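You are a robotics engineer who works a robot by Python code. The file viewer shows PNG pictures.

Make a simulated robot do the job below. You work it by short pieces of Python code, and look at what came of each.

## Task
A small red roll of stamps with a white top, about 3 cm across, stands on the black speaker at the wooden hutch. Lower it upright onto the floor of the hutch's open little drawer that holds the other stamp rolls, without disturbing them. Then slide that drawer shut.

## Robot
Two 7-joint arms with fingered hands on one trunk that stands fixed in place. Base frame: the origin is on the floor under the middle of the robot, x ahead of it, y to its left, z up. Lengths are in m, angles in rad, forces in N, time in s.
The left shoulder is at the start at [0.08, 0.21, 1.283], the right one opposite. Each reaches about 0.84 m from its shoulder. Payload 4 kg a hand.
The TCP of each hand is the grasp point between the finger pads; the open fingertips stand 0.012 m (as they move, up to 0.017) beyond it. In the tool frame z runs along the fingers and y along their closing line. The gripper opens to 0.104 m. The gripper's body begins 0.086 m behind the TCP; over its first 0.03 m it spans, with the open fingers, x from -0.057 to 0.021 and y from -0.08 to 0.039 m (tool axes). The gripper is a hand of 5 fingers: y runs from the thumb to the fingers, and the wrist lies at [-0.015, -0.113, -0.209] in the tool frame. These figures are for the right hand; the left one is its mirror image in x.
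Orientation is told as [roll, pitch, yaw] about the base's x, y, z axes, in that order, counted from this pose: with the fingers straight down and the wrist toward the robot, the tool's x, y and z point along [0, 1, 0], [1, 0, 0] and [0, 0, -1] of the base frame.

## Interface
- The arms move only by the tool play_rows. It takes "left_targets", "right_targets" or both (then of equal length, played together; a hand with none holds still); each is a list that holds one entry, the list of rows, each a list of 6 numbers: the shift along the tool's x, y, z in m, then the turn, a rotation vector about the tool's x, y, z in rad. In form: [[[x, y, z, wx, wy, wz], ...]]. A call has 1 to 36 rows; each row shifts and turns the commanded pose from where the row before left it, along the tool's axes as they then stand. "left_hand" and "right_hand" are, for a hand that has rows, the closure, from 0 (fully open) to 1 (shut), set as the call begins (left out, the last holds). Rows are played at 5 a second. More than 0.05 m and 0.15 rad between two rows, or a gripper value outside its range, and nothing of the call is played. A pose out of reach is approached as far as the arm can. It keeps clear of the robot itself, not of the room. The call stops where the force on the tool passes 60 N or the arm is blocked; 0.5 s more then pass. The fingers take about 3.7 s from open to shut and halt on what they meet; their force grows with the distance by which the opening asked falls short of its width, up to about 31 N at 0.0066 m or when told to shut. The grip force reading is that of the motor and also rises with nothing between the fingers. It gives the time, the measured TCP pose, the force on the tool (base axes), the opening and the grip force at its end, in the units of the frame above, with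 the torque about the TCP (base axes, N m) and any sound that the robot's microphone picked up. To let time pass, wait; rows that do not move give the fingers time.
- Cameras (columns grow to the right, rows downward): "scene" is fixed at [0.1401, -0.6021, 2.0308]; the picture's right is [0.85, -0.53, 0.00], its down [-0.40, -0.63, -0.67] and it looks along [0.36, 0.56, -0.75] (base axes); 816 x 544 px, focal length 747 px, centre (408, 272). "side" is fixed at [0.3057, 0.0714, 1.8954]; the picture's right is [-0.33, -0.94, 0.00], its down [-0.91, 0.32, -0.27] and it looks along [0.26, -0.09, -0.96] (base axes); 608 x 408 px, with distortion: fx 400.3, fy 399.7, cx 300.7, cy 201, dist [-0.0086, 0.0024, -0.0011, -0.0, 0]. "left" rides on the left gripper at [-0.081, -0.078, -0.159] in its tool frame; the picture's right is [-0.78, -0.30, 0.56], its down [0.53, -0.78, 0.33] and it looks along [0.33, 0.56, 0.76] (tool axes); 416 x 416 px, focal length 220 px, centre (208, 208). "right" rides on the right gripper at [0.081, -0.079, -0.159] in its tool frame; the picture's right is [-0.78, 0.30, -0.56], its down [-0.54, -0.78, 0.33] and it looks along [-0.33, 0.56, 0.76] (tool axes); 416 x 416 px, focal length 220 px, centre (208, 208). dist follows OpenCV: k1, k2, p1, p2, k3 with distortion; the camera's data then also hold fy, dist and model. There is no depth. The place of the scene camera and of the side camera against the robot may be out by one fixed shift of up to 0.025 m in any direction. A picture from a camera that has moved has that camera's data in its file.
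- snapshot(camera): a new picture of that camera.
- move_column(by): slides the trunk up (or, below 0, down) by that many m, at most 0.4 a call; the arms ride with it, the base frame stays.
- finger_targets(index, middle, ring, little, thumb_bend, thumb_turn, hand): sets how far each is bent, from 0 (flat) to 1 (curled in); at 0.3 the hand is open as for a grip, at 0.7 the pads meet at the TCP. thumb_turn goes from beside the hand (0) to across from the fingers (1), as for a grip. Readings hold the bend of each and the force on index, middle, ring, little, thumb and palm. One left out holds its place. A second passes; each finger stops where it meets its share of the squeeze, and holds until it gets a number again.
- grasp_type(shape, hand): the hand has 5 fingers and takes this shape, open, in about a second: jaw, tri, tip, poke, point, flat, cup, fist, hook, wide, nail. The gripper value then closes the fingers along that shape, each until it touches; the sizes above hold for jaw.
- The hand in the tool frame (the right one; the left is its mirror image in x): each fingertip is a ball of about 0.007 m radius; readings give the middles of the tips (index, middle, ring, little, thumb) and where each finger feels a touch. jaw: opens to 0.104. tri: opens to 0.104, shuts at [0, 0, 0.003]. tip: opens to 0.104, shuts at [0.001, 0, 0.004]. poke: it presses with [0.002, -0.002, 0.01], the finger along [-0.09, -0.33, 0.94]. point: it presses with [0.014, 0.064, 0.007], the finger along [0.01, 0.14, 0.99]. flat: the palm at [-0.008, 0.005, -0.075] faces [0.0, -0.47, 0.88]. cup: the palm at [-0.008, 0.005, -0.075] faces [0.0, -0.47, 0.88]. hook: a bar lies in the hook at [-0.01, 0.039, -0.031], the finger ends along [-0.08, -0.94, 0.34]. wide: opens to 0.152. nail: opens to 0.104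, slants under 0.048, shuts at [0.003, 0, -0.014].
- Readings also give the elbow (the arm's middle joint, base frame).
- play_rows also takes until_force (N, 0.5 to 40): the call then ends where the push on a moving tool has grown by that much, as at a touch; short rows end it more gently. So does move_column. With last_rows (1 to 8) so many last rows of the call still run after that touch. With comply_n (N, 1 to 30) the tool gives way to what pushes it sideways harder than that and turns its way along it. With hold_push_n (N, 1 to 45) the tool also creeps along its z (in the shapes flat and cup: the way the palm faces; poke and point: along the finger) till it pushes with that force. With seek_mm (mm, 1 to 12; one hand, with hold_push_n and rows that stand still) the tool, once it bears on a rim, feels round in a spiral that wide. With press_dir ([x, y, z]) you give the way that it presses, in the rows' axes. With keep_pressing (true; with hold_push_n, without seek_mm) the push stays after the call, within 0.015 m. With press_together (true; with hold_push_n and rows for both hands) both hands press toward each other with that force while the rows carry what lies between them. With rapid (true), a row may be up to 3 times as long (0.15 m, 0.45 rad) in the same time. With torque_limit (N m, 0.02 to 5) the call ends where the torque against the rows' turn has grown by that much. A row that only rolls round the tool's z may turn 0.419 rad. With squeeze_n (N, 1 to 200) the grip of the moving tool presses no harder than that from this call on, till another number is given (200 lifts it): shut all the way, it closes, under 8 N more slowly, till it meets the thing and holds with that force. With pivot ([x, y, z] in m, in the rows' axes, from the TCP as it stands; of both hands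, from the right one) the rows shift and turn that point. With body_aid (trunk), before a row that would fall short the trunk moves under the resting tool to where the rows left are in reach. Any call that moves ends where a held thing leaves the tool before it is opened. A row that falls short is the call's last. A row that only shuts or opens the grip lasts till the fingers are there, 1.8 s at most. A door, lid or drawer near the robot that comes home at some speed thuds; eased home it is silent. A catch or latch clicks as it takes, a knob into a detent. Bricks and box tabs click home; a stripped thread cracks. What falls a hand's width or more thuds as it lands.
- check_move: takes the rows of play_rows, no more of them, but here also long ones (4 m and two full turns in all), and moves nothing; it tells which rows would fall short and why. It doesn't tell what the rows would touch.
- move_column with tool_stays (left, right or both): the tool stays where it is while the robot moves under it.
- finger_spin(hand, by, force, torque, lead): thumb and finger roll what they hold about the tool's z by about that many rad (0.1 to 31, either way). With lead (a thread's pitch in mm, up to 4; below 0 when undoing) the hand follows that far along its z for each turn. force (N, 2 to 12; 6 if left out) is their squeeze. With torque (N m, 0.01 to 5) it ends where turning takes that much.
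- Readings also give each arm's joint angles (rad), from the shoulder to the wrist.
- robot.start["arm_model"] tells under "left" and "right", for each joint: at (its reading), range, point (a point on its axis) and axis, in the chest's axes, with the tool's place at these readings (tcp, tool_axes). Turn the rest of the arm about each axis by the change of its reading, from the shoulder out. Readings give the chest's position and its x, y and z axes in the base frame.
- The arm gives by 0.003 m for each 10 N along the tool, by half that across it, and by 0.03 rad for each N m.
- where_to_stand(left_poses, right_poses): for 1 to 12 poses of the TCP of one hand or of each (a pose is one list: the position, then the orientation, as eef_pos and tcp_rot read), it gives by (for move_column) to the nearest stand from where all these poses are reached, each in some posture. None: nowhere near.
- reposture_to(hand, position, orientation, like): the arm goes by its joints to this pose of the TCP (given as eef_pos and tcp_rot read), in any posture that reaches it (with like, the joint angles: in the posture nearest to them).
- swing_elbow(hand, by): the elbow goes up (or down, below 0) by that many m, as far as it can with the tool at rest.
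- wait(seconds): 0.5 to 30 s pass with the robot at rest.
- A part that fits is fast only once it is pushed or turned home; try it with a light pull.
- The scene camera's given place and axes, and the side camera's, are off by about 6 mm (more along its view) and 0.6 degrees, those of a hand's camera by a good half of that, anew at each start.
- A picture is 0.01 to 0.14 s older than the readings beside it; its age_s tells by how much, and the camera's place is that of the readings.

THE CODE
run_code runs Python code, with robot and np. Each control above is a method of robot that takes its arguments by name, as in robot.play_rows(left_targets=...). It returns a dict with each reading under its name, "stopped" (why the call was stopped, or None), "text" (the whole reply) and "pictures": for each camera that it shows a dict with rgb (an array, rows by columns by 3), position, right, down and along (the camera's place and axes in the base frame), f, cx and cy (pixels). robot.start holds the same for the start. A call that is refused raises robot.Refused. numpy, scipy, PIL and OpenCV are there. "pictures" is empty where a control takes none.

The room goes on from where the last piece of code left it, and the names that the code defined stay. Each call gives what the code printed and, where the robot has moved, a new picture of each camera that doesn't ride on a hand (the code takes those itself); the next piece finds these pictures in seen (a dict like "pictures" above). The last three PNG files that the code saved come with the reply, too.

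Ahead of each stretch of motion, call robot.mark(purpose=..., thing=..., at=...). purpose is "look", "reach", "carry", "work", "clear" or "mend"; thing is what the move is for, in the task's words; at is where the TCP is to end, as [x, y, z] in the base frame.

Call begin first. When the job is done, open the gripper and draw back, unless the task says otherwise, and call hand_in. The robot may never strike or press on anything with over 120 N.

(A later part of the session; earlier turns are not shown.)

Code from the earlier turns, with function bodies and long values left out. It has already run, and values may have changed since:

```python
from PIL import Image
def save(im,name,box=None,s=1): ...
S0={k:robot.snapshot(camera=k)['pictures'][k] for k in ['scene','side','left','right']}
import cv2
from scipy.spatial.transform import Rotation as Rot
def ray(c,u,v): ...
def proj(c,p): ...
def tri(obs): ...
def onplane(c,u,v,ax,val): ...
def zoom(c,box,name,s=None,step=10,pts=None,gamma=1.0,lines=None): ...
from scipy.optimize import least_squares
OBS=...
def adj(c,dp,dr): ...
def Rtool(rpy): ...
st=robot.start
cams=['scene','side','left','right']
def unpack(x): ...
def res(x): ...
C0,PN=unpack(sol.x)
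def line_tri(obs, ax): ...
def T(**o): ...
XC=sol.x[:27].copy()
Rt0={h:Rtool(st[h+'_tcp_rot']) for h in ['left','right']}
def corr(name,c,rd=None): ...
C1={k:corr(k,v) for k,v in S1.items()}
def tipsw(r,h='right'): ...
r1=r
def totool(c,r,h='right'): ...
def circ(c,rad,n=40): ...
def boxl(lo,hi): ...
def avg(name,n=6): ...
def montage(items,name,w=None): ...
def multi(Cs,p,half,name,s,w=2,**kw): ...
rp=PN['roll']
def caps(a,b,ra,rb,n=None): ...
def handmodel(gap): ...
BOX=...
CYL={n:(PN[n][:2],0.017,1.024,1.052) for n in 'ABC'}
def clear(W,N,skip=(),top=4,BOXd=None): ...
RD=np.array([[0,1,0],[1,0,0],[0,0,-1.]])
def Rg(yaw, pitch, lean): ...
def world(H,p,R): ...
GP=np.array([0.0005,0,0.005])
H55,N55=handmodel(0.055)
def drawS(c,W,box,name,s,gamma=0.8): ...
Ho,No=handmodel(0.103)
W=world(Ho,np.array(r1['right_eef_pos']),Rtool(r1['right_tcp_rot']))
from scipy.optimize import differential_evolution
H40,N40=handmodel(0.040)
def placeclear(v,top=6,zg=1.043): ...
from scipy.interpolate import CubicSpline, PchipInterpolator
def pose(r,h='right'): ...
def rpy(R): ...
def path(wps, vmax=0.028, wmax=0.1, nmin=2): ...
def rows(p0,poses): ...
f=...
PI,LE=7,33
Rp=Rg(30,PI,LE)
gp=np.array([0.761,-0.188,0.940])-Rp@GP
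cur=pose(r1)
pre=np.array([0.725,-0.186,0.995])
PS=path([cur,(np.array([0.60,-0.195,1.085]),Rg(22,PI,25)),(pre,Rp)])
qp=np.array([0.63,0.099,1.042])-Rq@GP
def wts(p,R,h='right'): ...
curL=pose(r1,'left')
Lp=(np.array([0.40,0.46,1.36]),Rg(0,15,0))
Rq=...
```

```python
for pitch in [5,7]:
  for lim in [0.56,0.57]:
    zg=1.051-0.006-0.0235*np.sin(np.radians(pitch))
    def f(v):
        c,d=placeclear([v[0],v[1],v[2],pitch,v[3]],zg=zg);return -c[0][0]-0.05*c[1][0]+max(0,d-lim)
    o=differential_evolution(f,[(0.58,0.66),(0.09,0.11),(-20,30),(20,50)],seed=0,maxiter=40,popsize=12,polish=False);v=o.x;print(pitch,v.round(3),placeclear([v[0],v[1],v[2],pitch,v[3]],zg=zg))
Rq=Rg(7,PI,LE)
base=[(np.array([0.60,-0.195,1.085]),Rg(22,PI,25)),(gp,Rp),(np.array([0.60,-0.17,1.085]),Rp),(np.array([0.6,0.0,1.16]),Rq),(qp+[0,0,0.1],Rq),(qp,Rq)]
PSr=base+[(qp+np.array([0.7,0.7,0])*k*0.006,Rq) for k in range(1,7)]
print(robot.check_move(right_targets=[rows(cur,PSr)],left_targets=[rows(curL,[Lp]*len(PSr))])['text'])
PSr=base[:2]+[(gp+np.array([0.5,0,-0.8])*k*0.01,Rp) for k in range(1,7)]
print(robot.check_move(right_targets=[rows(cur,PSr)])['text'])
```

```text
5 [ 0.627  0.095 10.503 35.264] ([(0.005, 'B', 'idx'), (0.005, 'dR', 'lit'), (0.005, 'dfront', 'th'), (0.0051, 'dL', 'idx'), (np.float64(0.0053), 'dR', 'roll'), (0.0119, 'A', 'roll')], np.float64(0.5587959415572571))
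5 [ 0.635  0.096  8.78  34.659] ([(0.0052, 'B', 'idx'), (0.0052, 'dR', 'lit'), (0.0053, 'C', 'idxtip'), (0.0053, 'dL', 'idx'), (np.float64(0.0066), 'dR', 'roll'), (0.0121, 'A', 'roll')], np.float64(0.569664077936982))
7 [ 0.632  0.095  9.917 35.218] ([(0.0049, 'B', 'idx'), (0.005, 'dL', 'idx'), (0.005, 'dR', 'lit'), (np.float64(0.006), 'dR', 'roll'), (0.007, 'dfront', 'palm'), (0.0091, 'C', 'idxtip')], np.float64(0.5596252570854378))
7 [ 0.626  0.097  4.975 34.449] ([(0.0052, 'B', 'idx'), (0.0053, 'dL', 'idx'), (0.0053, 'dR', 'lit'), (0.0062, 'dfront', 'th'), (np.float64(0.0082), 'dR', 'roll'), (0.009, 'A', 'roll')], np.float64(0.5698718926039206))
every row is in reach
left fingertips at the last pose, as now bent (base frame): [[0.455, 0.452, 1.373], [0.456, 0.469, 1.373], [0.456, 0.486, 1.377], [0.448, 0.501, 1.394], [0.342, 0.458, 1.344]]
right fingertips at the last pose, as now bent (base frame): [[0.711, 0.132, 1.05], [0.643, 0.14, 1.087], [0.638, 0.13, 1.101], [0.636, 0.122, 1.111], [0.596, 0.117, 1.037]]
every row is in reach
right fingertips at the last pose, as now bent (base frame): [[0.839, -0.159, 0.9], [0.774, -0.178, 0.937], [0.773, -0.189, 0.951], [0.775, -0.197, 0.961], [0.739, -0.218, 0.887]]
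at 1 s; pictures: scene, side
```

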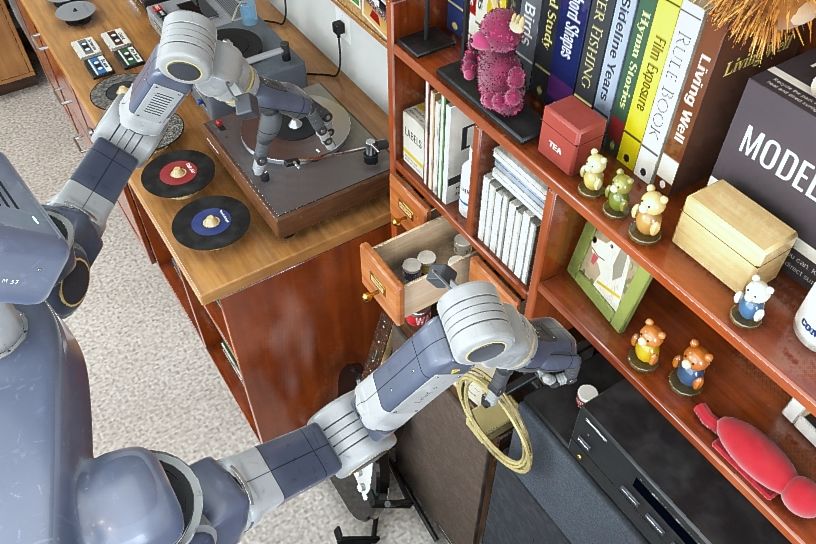

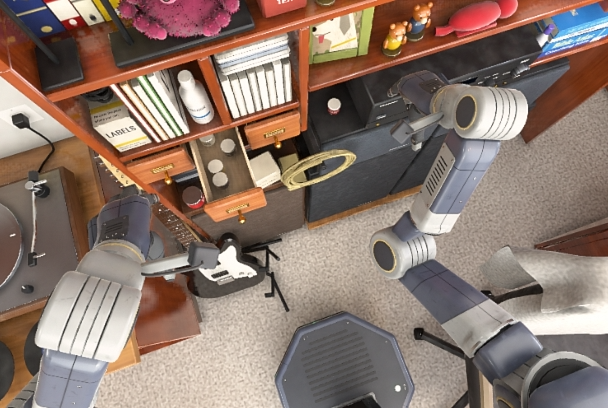

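```python
PI,LE=6,34
Rp=Rg(30,PI,LE);gp=np.array([0.761,-0.188,0.940])-Rp@GP
pre=np.array([0.735,-0.186,0.990])
PS=path([cur,(np.array([0.60,-0.195,1.085]),Rg(22,PI,25)),(pre,Rp)])
robot.mark(purpose='reach',thing='red roll of stamps',at=[float(a) for a in gp.round(3)])
r=robot.play_rows(right_targets=[rows(cur,PS)],right_hand=0.44)
def brief(r,h='right'):
    print('stopped',r['stopped'],'t',r['time_s'])
    for k in ['eef_pos','tcp_rot','wrist_force','torque','finger_gap','finger_force','bend','finger forces','fingertips','joint angles','elbow']: print(' ',k,r[h+'_'+k])
    print(' chest',r['chest position'],[l for l in r['text'].split('\n') if 'touch' in l or 'sound' in l or 'heard' in l])
brief(r);print(pre,rpy(Rp))
def snap(): return {k:robot.snapshot(camera=k)['pictures'][k] for k in cams}
S2=snap();r2=r;C2={k:corr(k,v) for k,v in S2.items()};cmd=PS[-1]
L=[circ(rp,0.0165),circ(rp-[0,0,0.027],0.0165)]
zoom(C2['right'],(0,0,416,416),'a.png',3,step=0,pts=tipsw(r),lines=L,gamma=0.7)
multi([C2[k] for k in cams],rp,35,'b.png',8,step=10,gamma=0.7,lines=L,pts=tipsw(r))
```

```text
stopped None t 5.1
  eef_pos [0.7356, -0.1888, 0.9906]
  tcp_rot [-0.595, -0.104, 0.526]
  wrist_force [0.2, -0.4, -0.3]
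  torque [-0.02, -0.01, 0.0]
  finger_gap 0.0567
  finger_force 0.0
  bend [0.47, 0.93, 0.95, 0.96, 0.49, 1.0]
  finger forces [0.0, 0.1, 0.0, 0.0, 0.0, 0.0]
  fingertips [[-0.0002, 0.0359, 0.0041], [-0.0091, -0.0032, -0.0474], [-0.0259, -0.007, -0.056], [-0.0369, -0.0081, -0.0621], [0.0002, -0.0363, 0.0031]]
  joint angles [-0.211, 0.822, 0.232, 1.03, -0.248, -0.901, -0.679]
  elbow [0.2823, -0.1619, 1.0625]
 chest [0.0041, 0.0023, 1.2811] []
[ 0.735 -0.186  0.99 ] [-0.59341195 -0.10471976  0.52359878]
at 5 s; pictures: scene, side, a.png, b.png
```

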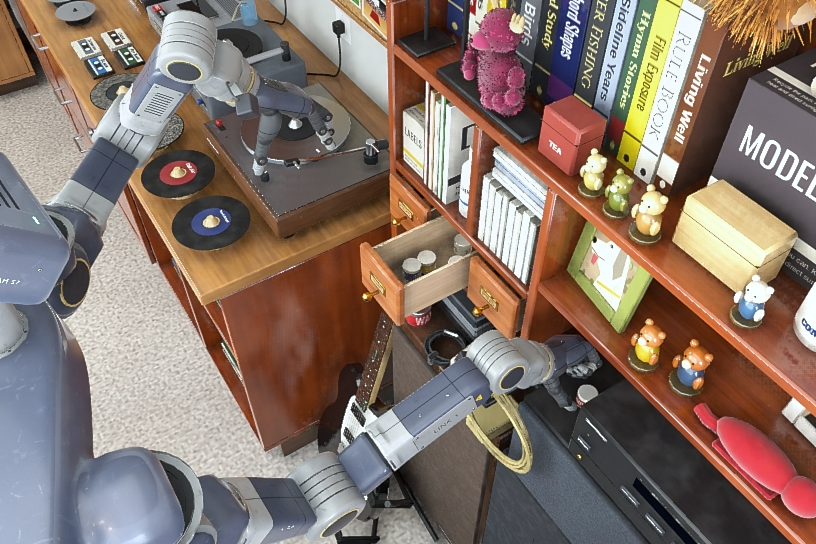

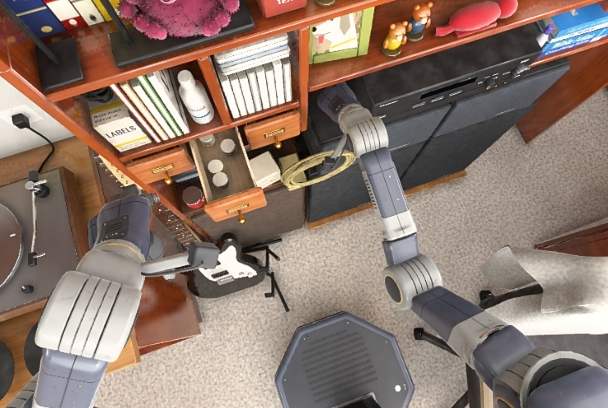

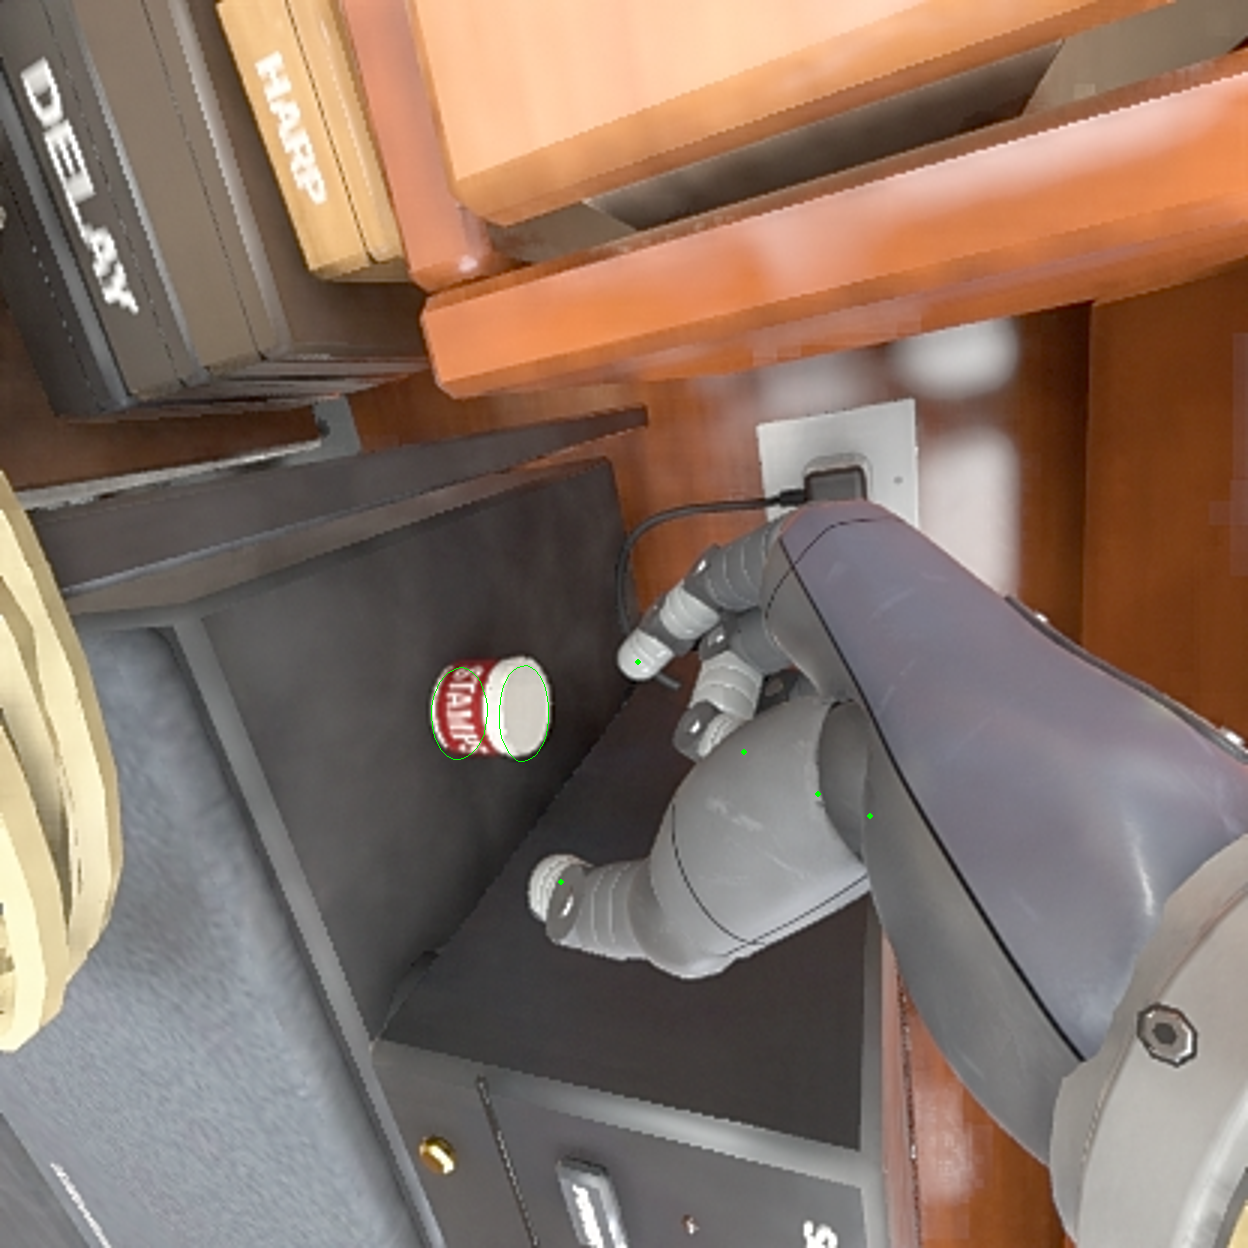

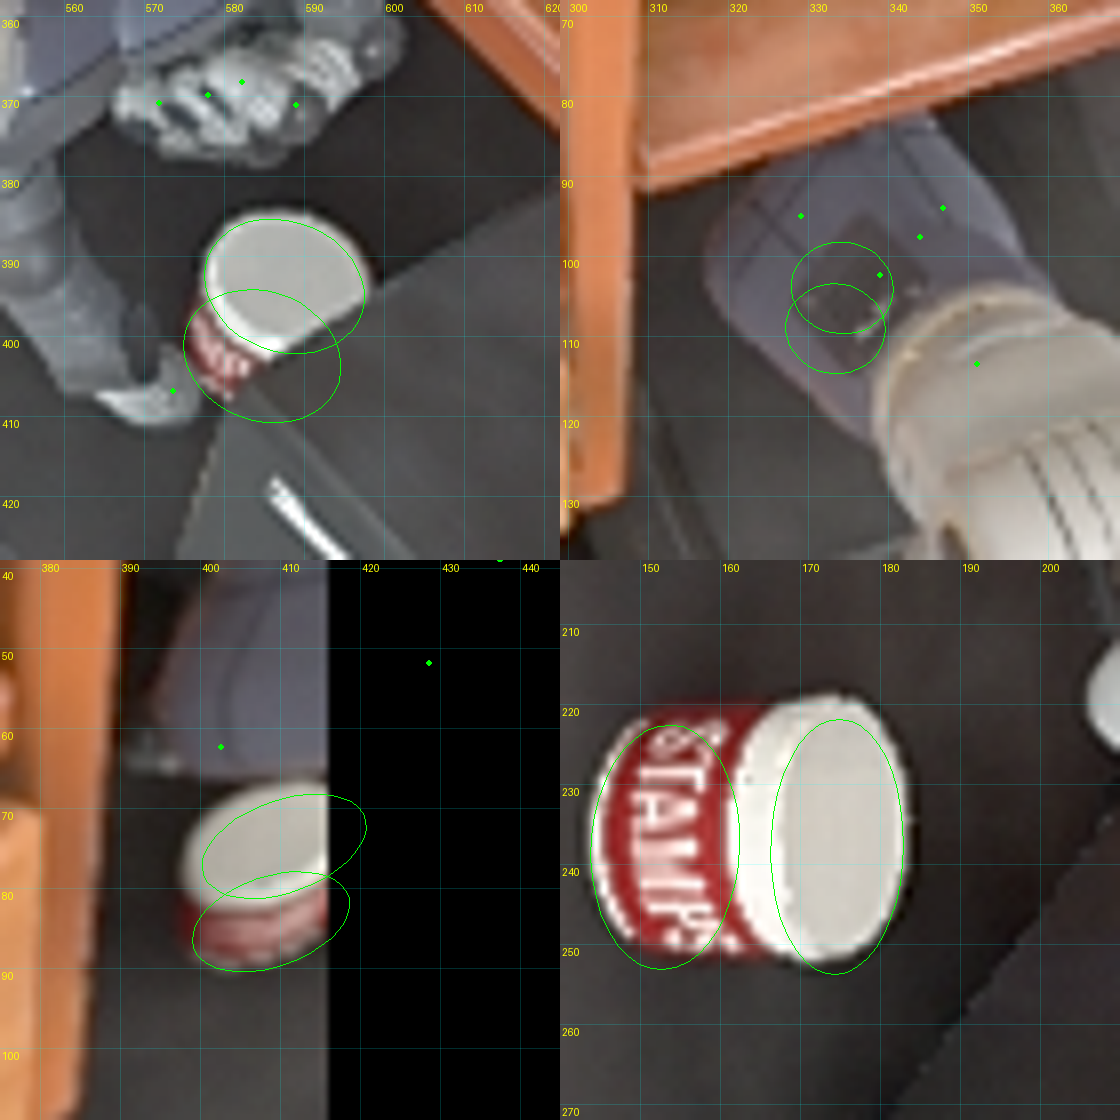

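```python
zoom(S2['right'],(130,200,260,330),'a.png',9,pts=None,gamma=1.0)
zoom(S2['scene'],(440,230,620,430),'b.png',6,gamma=0.8)
```

```text
at 5 s; pictures: a.png, b.png
```

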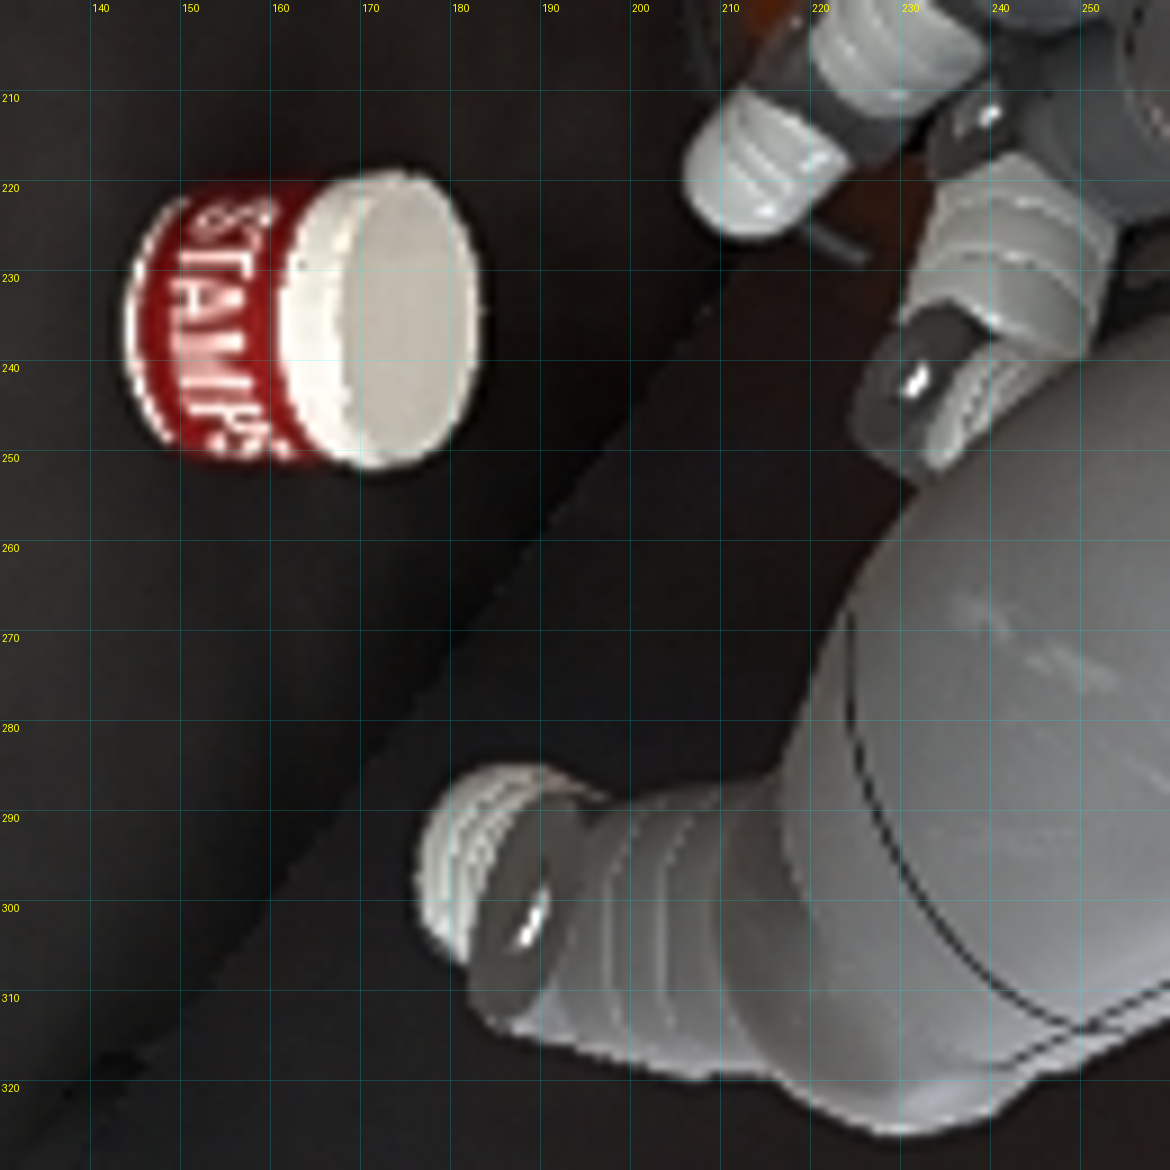

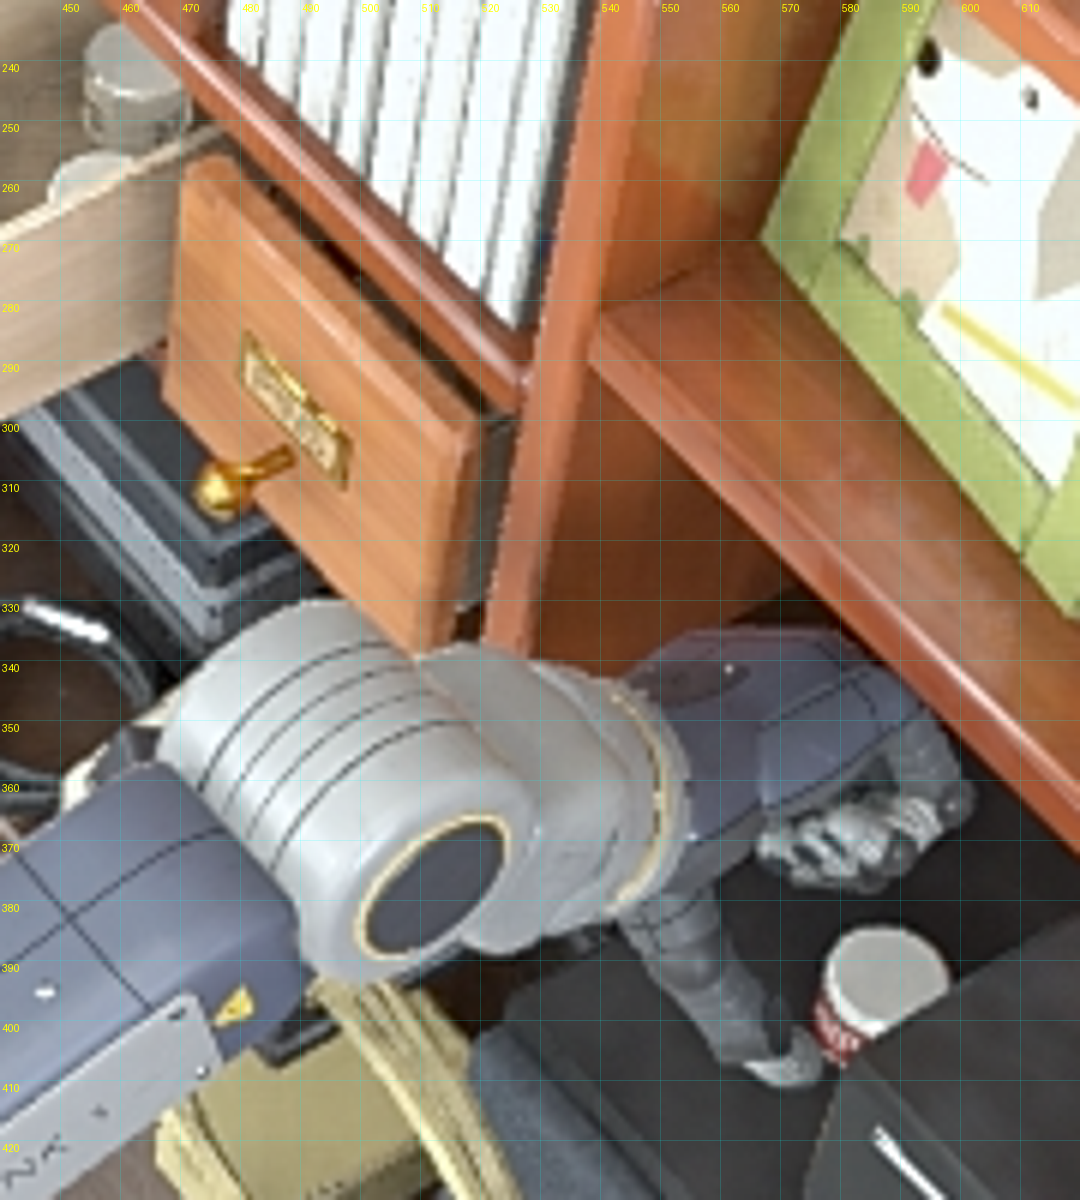

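```python
VIEWS={'scene':('scene',S0['scene'],None),'side':('side',S0['side'],None),'left':('left',S0['left'],'L0'),'right':('right',S0['right'],'R0'),'right2':('right',S2['right'],'R2')}
POS={'L0':pose(st,'left'),'R0':pose(st),'R2':pose(r2)}
FT={'L0':st['left_fingertips'],'R0':st['right_fingertips'],'R2':r2['right_fingertips']}
KN=[('scene','L0',0,(330.5,146.3)),('scene','L0',4,(258,171.8)),('scene','R0',3,(587.5,373.5)),('scene','R0',2,(577,373.5)),('scene','R0',4,(490,400)),
('side','R0',0,(388,94.5)),('side','R0',4,(416,147)),('side','L0',0,(155,198.5)),('side','L0',4,(170.5,275.5)),
('right','R0',0,(216,198)),('right','R0',1,(228,207)),('right','R0',2,(242,214)),('left','L0',0,(201.5,198.5)),('left','L0',1,(189,208)),('left','L0',2,(174.5,215.5)),
('right2','R2',0,(213.5,219.2)),('right2','R2',4,(186,294.3)),('scene','R2',4,(573,406.5))]
OBS['roll']['right2']=(172.2,235.4);OBS['ampK']['right2']=(145.7,385);OBS['knobP']['scene']=(477,311.7);OBS['labP']['scene']=(489.5,298.5)
def BA(verbose=True):
    names=list(OBS);pk=list(POS);n0=27+6*len(pk)
    def un(x):
        PP={k:(POS[k][0]+x[27+6*i:30+6*i],Rot.from_rotvec(x[30+6*i:33+6*i]).as_matrix()@POS[k][1]) for i,k in enumerate(pk)};C={}
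        for v,(cn,c,k) in VIEWS.items():
            i=cams.index(cn);d=x[3+6*i:9+6*i]
            if k is None: C[v]=adj(c,d[:3]+x[:3],d[3:])
            else:
                M=POS[k][1]@Rt0[cn].T;c2=adj(c,M@d[:3],M@d[3:]);dR=PP[k][1]@POS[k][1].T
                c2['position']=PP[k][0]+dR@(c2['position']-POS[k][0])
                for a in ['right','down','along']: c2[a]=dR@c2[a]
                C[v]=c2
        return C,PP,{n:x[n0+3*i:n0+3+3*i] for i,n in enumerate(names)}
    def rs(x):
        C,PP,Pn=un(x);r=list(x[:3]/0.013)
        for i,c in enumerate(cams):
            d=x[3+6*i:9+6*i];k=1 if i<2 else 0.55;r+=list(d[:3]/(0.005*k))+list(d[3:]/(0.008*k))
        for i in range(len(pk)): r+=list(x[27+6*i:30+6*i]/0.0008)+list(x[30+6*i:33+6*i]/0.0015)
        for n in names:
            for c,uv in OBS[n].items(): r+=list((proj(C[c],Pn[n])-uv)/0.6)
        for c,k,f,uv in KN: r+=list((proj(C[c],PP[k][0]+PP[k][1]@(np.array(FT[k][f]) if isinstance(f,int) else f))-uv)/1.1)
        return np.array(r)
    x0=np.concatenate([XC,np.zeros(6*len(pk))]+[tri([(corr(VIEWS[c][0],VIEWS[c][1]),*uv) for c,uv in OBS[n].items()])[0] for n in names])
    s=least_squares(rs,x0,loss='soft_l1',f_scale=2,x_scale=0.002);C,PP,Pn=un(s.x)
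    if verbose:
        print(s.cost,len(s.fun),s.x[:3].round(4));print(s.x[3:n0].reshape(-1,6).round(4))
        for n in names: print(n,Pn[n].round(4),[(c,(proj(C[c],Pn[n])-uv).round(1).tolist()) for c,uv in OBS[n].items()])
        print([(c,k,(proj(C[c],PP[k][0]+PP[k][1]@(np.array(FT[k][f]) if isinstance(f,int) else f))-uv).round(1).tolist()) for c,k,f,uv in KN])
    return s,C,PP,Pn
s,CV,PP,PN=BA();XC=s.x[:27].copy()
rp=PN['roll']+[0,0,0.0035]
L=[circ(rp,0.0168),circ(rp-[0,0,0.007],0.0168),circ(rp-[0,0,0.028],0.0168)]
multi([CV[k] for k in ['scene','side','right','right2']],rp,35,'b.png',8,step=10,lines=L)
print(PP['R2'][0],cmd[0])
```

```text
27.32794073637526 173 [-0.0008 -0.0039 -0.0131]
[[ 0.0019  0.0001 -0.0008  0.0062  0.0022 -0.0095]
 [-0.0021 -0.0007 -0.001   0.0023  0.0074  0.0001]
 [ 0.0073  0.0004 -0.0015  0.0036 -0.0039  0.0046]
 [ 0.0034 -0.0022 -0.0006 -0.0024 -0.0009  0.0018]
 [-0.      0.0004 -0.0001  0.0004 -0.0003  0.0006]
 [ 0.0003 -0.     -0.0002 -0.0001 -0.0001 -0.    ]
 [-0.0003 -0.0004  0.0003 -0.0001  0.     -0.0001]]
roll [ 0.7637 -0.1874  0.9447] [('scene', [-0.1, 0.2]), ('side', [-0.2, 0.1]), ('right', [-0.1, 0.0]), ('left', [-0.5, -0.1]), ('right2', [0.1, 0.2])]
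knob [0.5217 0.1226 1.0462] [('scene', [0.2, -0.1]), ('side', [-0.0, 0.2]), ('left', [0.1, 0.1])]
knobP [ 0.6598 -0.005   1.0464] [('side', [0.0, 0.4]), ('left', [0.1, 0.2]), ('right', [0.1, 0.0]), ('scene', [0.2, -0.4])]
A [0.6244 0.1412 1.0481] [('scene', [0.0, 0.0]), ('side', [-0.3, -0.0]), ('left', [0.3, -0.0])]
B [0.6566 0.1422 1.0489] [('scene', [-0.0, 0.1]), ('side', [-0.2, 0.2]), ('left', [0.0, -0.3])]
C [0.6939 0.1026 1.0501] [('side', [-0.2, -0.1]), ('left', [0.2, 0.0])]
ampTL [ 0.6743 -0.2421  1.0609] [('scene', [-0.3, 0.4]), ('side', [0.2, 0.6]), ('right', [0.4, -1.1])]
ampK [ 0.6703 -0.2696  0.9506] [('scene', [-0.1, 0.2]), ('side', [-0.2, 0.1]), ('right', [0.1, -0.4]), ('right2', [0.0, 0.1])]
ampBL [ 0.6778 -0.2431  0.935 ] [('scene', [1.3, -0.7]), ('side', [0.3, 0.3]), ('right', [-1.2, 0.9])]
logo1 [ 0.6725 -0.258   1.0481] [('scene', [-0.4, 0.3]), ('side', [0.2, -0.3]), ('right', [0.1, -0.4])]
logo2 [ 0.6732 -0.3022  1.0461] [('scene', [-0.2, 0.1]), ('side', [-0.1, -0.1]), ('right', [0.1, -0.1])]
labP [ 0.6819 -0.005   1.0663] [('side', [-0.1, -0.4]), ('left', [0.0, 0.2]), ('right', [0.4, 0.2]), ('scene', [-0.7, -0.4])]
lab [0.5436 0.1221 1.0657] [('scene', [-0.3, 0.2]), ('side', [-0.0, -0.1]), ('left', [-0.1, -0.2])]
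divB [ 0.6997 -0.0818  0.9879] [('side', [0.6, -0.5]), ('right', [-0.3, 0.1]), ('left', [-0.2, 0.0])]
[('scene', 'L0', [0.0, 0.1]), ('scene', 'L0', [0.8, -0.4]), ('scene', 'R0', [-1.3, 0.0]), ('scene', 'R0', [0.7, -0.3]), ('scene', 'R0', [1.7, -0.1]), ('side', 'R0', [0.1, -0.5]), ('side', 'R0', [-0.5, -0.1]), ('side', 'L0', [0.2, 0.9]), ('side', 'L0', [0.6, -1.0]), ('right', 'R0', [-0.4, -0.7]), ('right', 'R0', [0.1, -0.8]), ('right', 'R0', [0.2, 0.0]), ('left', 'L0', [0.1, 0.8]), ('left', 'L0', [0.1, -0.1]), ('left', 'L0', [-0.3, -1.0]), ('right2', 'R2', [-0.9, 1.0]), ('right2', 'R2', [0.3, 0.4]), ('scene', 'R2', [0.3, 0.3])]
[ 0.7353231  -0.18920319  0.990877  ] [ 0.735 -0.186  0.99 ]
at 5 s; pictures: b.png
```

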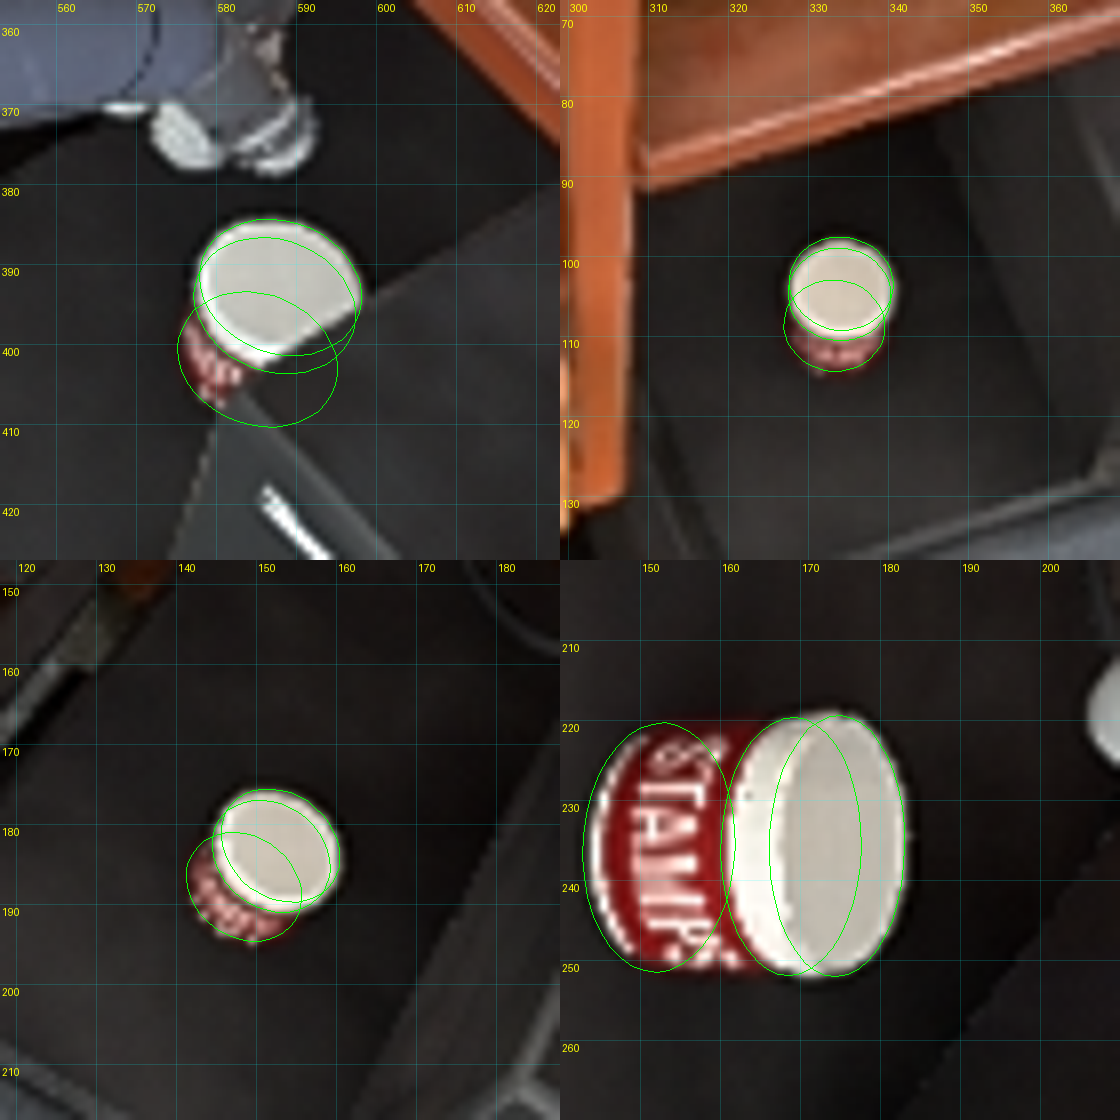

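```python
GP=np.array([0.0002,0,0.004])
cur=PP['R2'];g=np.array([0.7637,-0.1874,0.9392]);gp=g-Rp@GP
CYL['red']=(g[:2].copy(),0.0168,0.92,0.948)
PS=path([cur,(gp+[-0.003,0,0.022],Rp),(gp,Rp)],vmax=0.012)
H57,N57=handmodel(0.0567)
for p,R in PS: print(p.round(4),clear(world(H57,p,R),N57,top=3))
robot.mark(purpose='reach',thing='red roll of stamps',at=[float(a) for a in gp.round(3)])
r=robot.play_rows(right_targets=[rows(cur,PS)]);brief(r);print(gp)
S3=snap();r3=r;C3={k:corr(k,v) for k,v in S3.items()}
zoom(C3['right'],(0,0,416,416),'a.png',3,step=0,pts=tipsw(r),lines=L,gamma=0.7)
multi([C3[k] for k in cams],rp,35,'b.png',8,step=10,gamma=0.8,lines=L,pts=tipsw(r))
print(tipsw(r).round(4))
```

```text
[ 0.7392 -0.1886  0.9885] [(0.0241, 'amp', 'thtip'), (0.0269, 'div', 'idx'), (0.0325, 'red', 'idxtip')]
[ 0.7476 -0.1873  0.9821] [(0.0254, 'amp', 'thtip'), (0.0256, 'div', 'idx'), (0.0266, 'red', 'idxtip')]
[ 0.7547 -0.1863  0.9744] [(0.021, 'red', 'idxtip'), (0.0246, 'div', 'idx'), (0.0264, 'amp', 'thtip')]
[ 0.759  -0.1858  0.966 ] [(0.0161, 'red', 'idxtip'), (0.0242, 'div', 'idx'), (0.0269, 'amp', 'thtip')]
[ 0.761  -0.1858  0.9567] [(0.012, 'red', 'idxtip'), (0.0188, 'spk', 'thtip'), (0.0242, 'div', 'idx')]
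[ 0.7622 -0.1858  0.9469] [(0.009, 'spk', 'thtip'), (0.0114, 'red', 'idxtip'), (0.0242, 'div', 'idx')]
[ 0.7624 -0.1858  0.9426] [(0.0047, 'spk', 'thtip'), (0.0113, 'red', 'thtip'), (0.023, 'brk', 'idx')]
stopped None t 6.8
  eef_pos [0.7643, -0.185, 0.9421]
  tcp_rot [-0.593, -0.102, 0.522]
  wrist_force [-0.6, -0.2, -0.2]
  torque [-0.02, -0.01, -0.01]
  finger_gap 0.0567
  finger_force 0.1
  bend [0.47, 0.93, 0.95, 0.96, 0.49, 1.0]
  finger forces [0.0, 0.1, 0.1, 0.0, 0.0, 0.0]
  fingertips [[-0.0002, 0.0359, 0.0041], [-0.0091, -0.0032, -0.0474], [-0.0259, -0.007, -0.056], [-0.0369, -0.0081, -0.0621], [0.0002, -0.0363, 0.0031]]
  joint angles [-0.182, 0.887, 0.222, 0.752, -0.291, -0.696, -0.614]
  elbow [0.294, -0.1685, 1.0764]
 chest [0.0042, 0.0022, 1.2811] []
[ 0.7623542  -0.18578565  0.94260921]
[[ 0.7968 -0.1692  0.9425]
 [ 0.7482 -0.1724  0.9859]
 [ 0.748  -0.1831  1.002 ]
 [ 0.7489 -0.1891  1.013 ]
 [ 0.734  -0.2042  0.9357]]
at 7 s; pictures: scene, side, a.png, b.png
```

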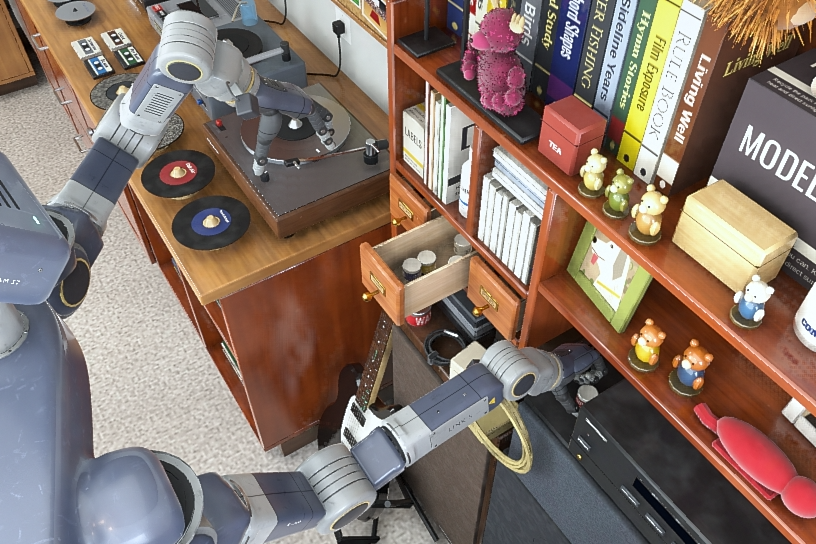

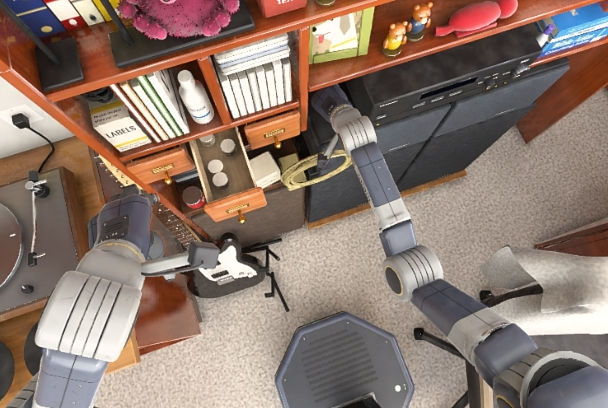

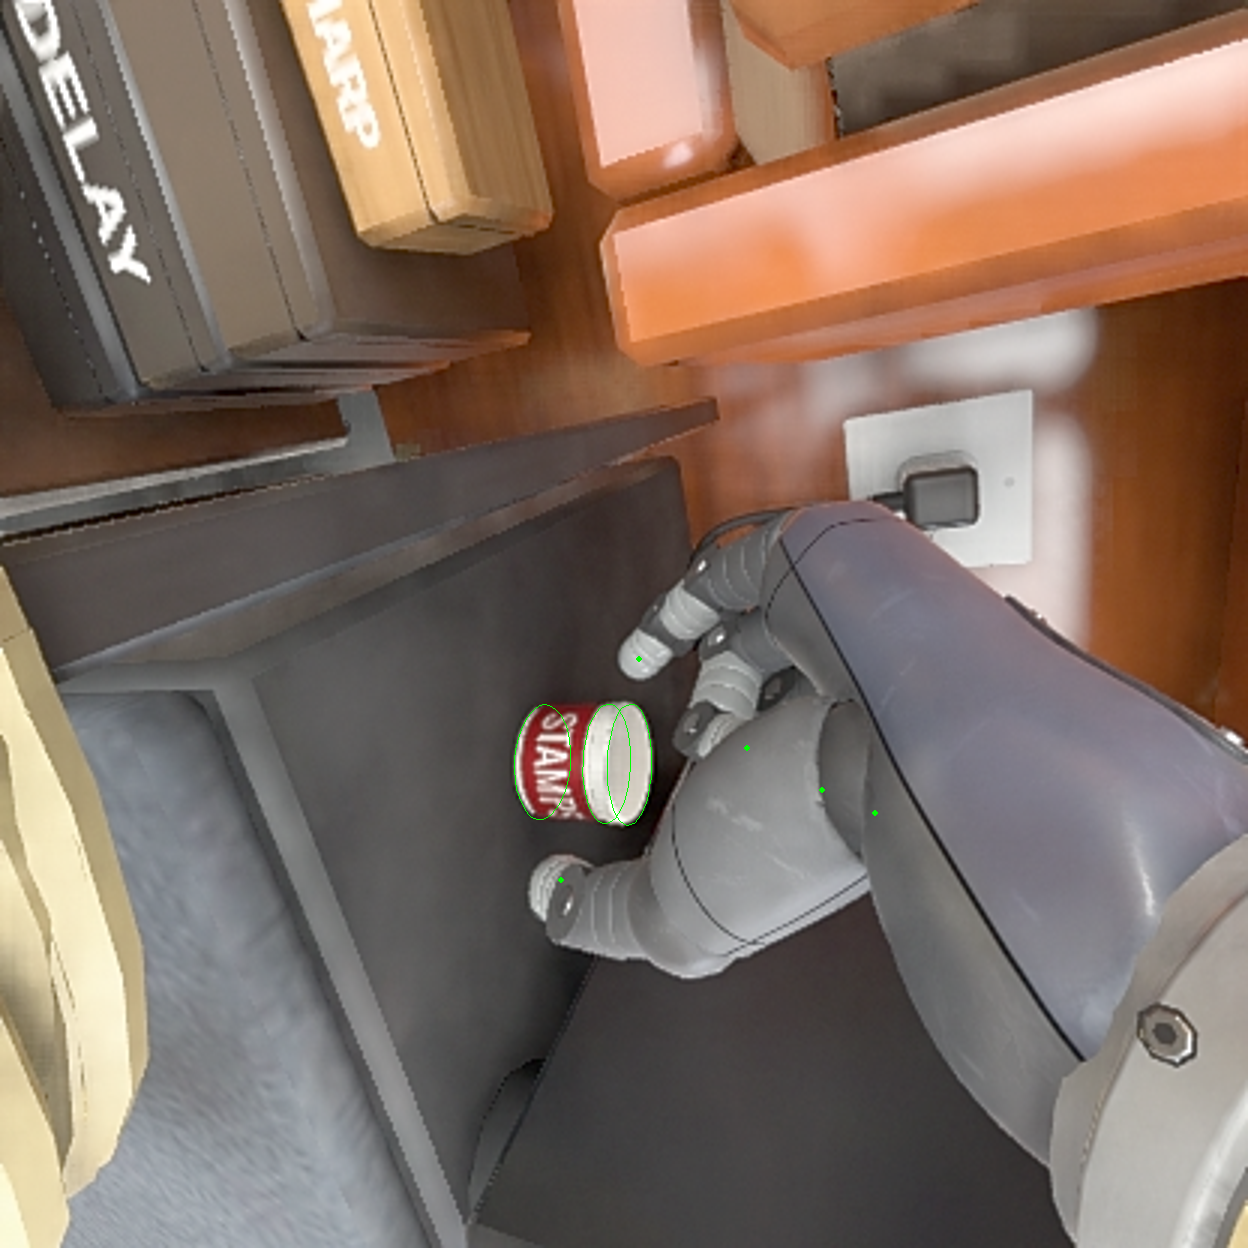

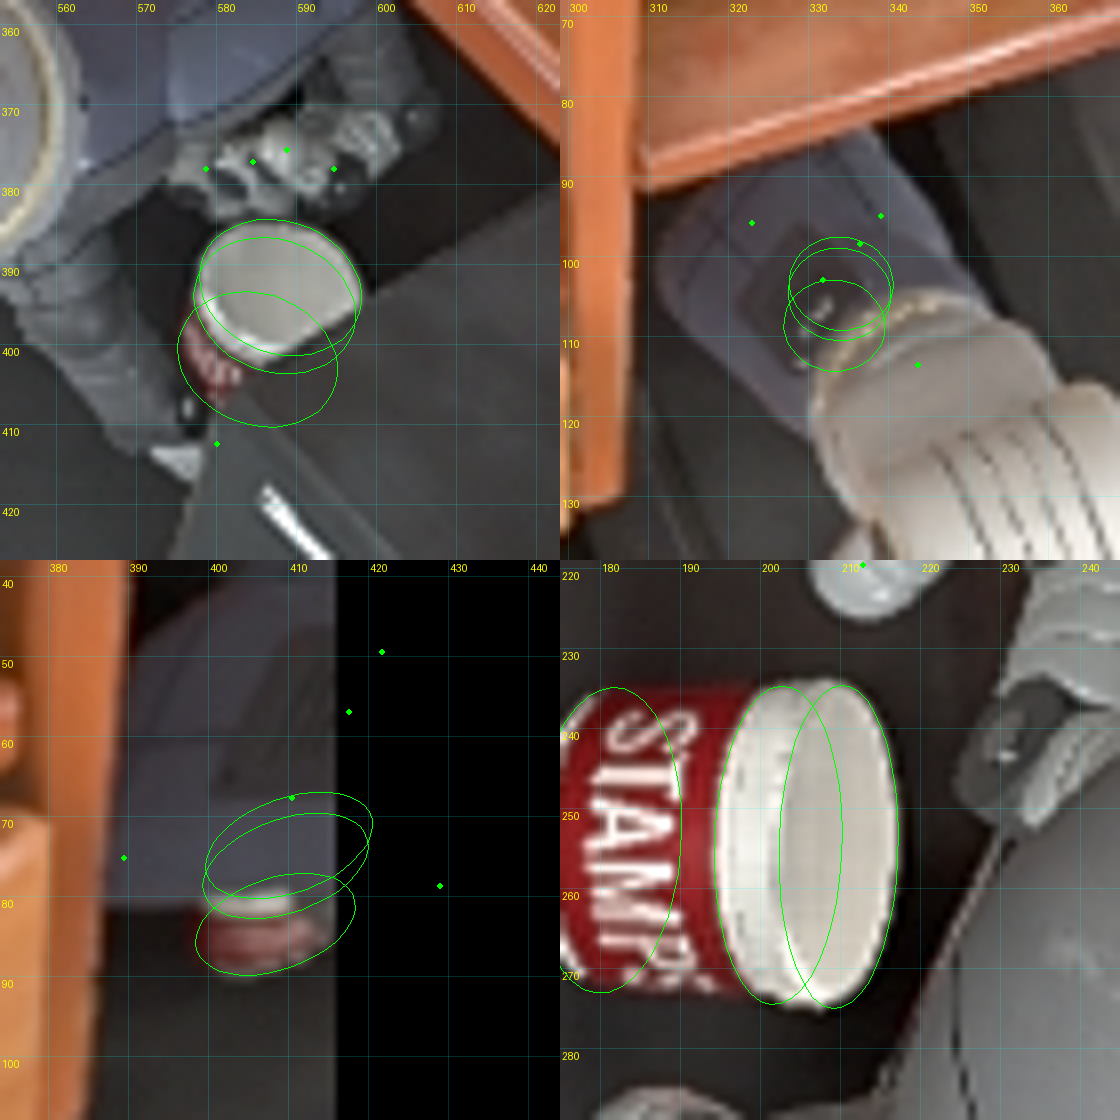

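```python
r=robot.play_rows(right_targets=[[[0,-0.0012,0,0,0,0]]+[[0]*6]*6],right_hand=1.0,squeeze_n=6);brief(r)
print(r['text'])
S4=snap();r4=r;C4={k:corr(k,v) for k,v in S4.items()}
zoom(C4['right'],(150,190,270,310),'a.png',9,step=10,pts=tipsw(r),lines=L)
print(tipsw(r).round(4))
```

```text
stopped None t 8.7
  eef_pos [0.7614, -0.1848, 0.941]
  tcp_rot [-0.594, -0.102, 0.524]
  wrist_force [0.5, 0.1, -0.8]
  torque [0.02, 0.01, 0.01]
  finger_gap 0.0281
  finger_force 6.0
  bend [0.6, 0.95, 0.97, 0.98, 0.58, 1.0]
  finger forces [5.1, 0.0, 0.0, 0.0, 5.2, 0.1]
  fingertips [[0.0, 0.019, 0.0041], [-0.0087, -0.0031, -0.0491], [-0.0253, -0.007, -0.0578], [-0.0359, -0.008, -0.0637], [0.0002, -0.0231, 0.0029]]
  joint angles [-0.182, 0.876, 0.222, 0.766, -0.288, -0.7, -0.62]
  elbow [0.2928, -0.1661, 1.0773]
 chest [0.0042, 0.0022, 1.2811] ['right_touch: [[0.0005, 0.014, 0.0042], -, -, -, [-0.0001, -0.0168, 0.0039]]']
time_s: 8.7
left_eef_pos: [0.4698, 0.2269, 1.3033]
left_tcp_rot: [-0.001, 0.002, -0.001]
left_wrist_force: [0.3, -1.1, -0.2]
left_mean force: [-0.09, 0.0, -0.09]
left_torque: [0.01, 0.0, 0.02]
left_finger_gap: 0.1038
left_finger_force: 0.0
left_shape: jaw
left_bend: [0.3, 0.3, 0.3, 0.3, 0.3, 0.97]
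left_finger forces: [0.0, 0.0, 0.0, 0.0, 0.0, 0.1]
left_fingertips: [[-0.0058, 0.0583, 0.0031], [0.011, 0.0591, 0.0037], [0.0281, 0.0604, 0.0], [0.0432, 0.0564, -0.0183], [-0.0007, -0.0588, 0.0019]]
left_joint angles: [0.787, 1.66, -0.679, 1.728, 1.246, -2.016, 0.723]
left_elbow: [0.2846, 0.4337, 1.2954]
right_eef_pos: [0.7614, -0.1848, 0.941]
right_tcp_rot: [-0.594, -0.102, 0.524]
right_wrist_force: [0.5, 0.1, -0.8]
right_mean force: [0.01, 0.02, -0.18]
right_torque: [0.02, 0.01, 0.01]
right_finger_gap: 0.0281
right_finger_force: 6.0
right_shape: tip
right_bend: [0.6, 0.95, 0.97, 0.98, 0.58, 1.0]
right_finger forces: [5.1, 0.0, 0.0, 0.0, 5.2, 0.1]
right_fingertips: [[0.0, 0.019, 0.0041], [-0.0087, -0.0031, -0.0491], [-0.0253, -0.007, -0.0578], [-0.0359, -0.008, -0.0637], [0.0002, -0.0231, 0.0029]]
right_touch: [[0.0005, 0.014, 0.0042], -, -, -, [-0.0001, -0.0168, 0.0039]]
right_joint angles: [-0.182, 0.876, 0.222, 0.766, -0.288, -0.7, -0.62]
right_elbow: [0.2928, -0.1661, 1.0773]
right joints allow a turn about the tool's z of: [1.222, -0.873]
trunk travel left (down, up): [-0.658, 0.182]
chest position: [0.0042, 0.0022, 1.2811]
chest axes: [[1.0, 0.0, -0.0032], [0.0, 1.0, -0.0007], [0.0032, 0.0007, 1.0]]
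[[ 0.7792 -0.1772  0.9396]
 [ 0.7446 -0.1711  0.986 ]
 [ 0.7442 -0.1816  1.002 ]
 [ 0.7451 -0.1874  1.0127]
 [ 0.7425 -0.1974  0.9361]]
at 9 s; pictures: scene, side, a.png
```

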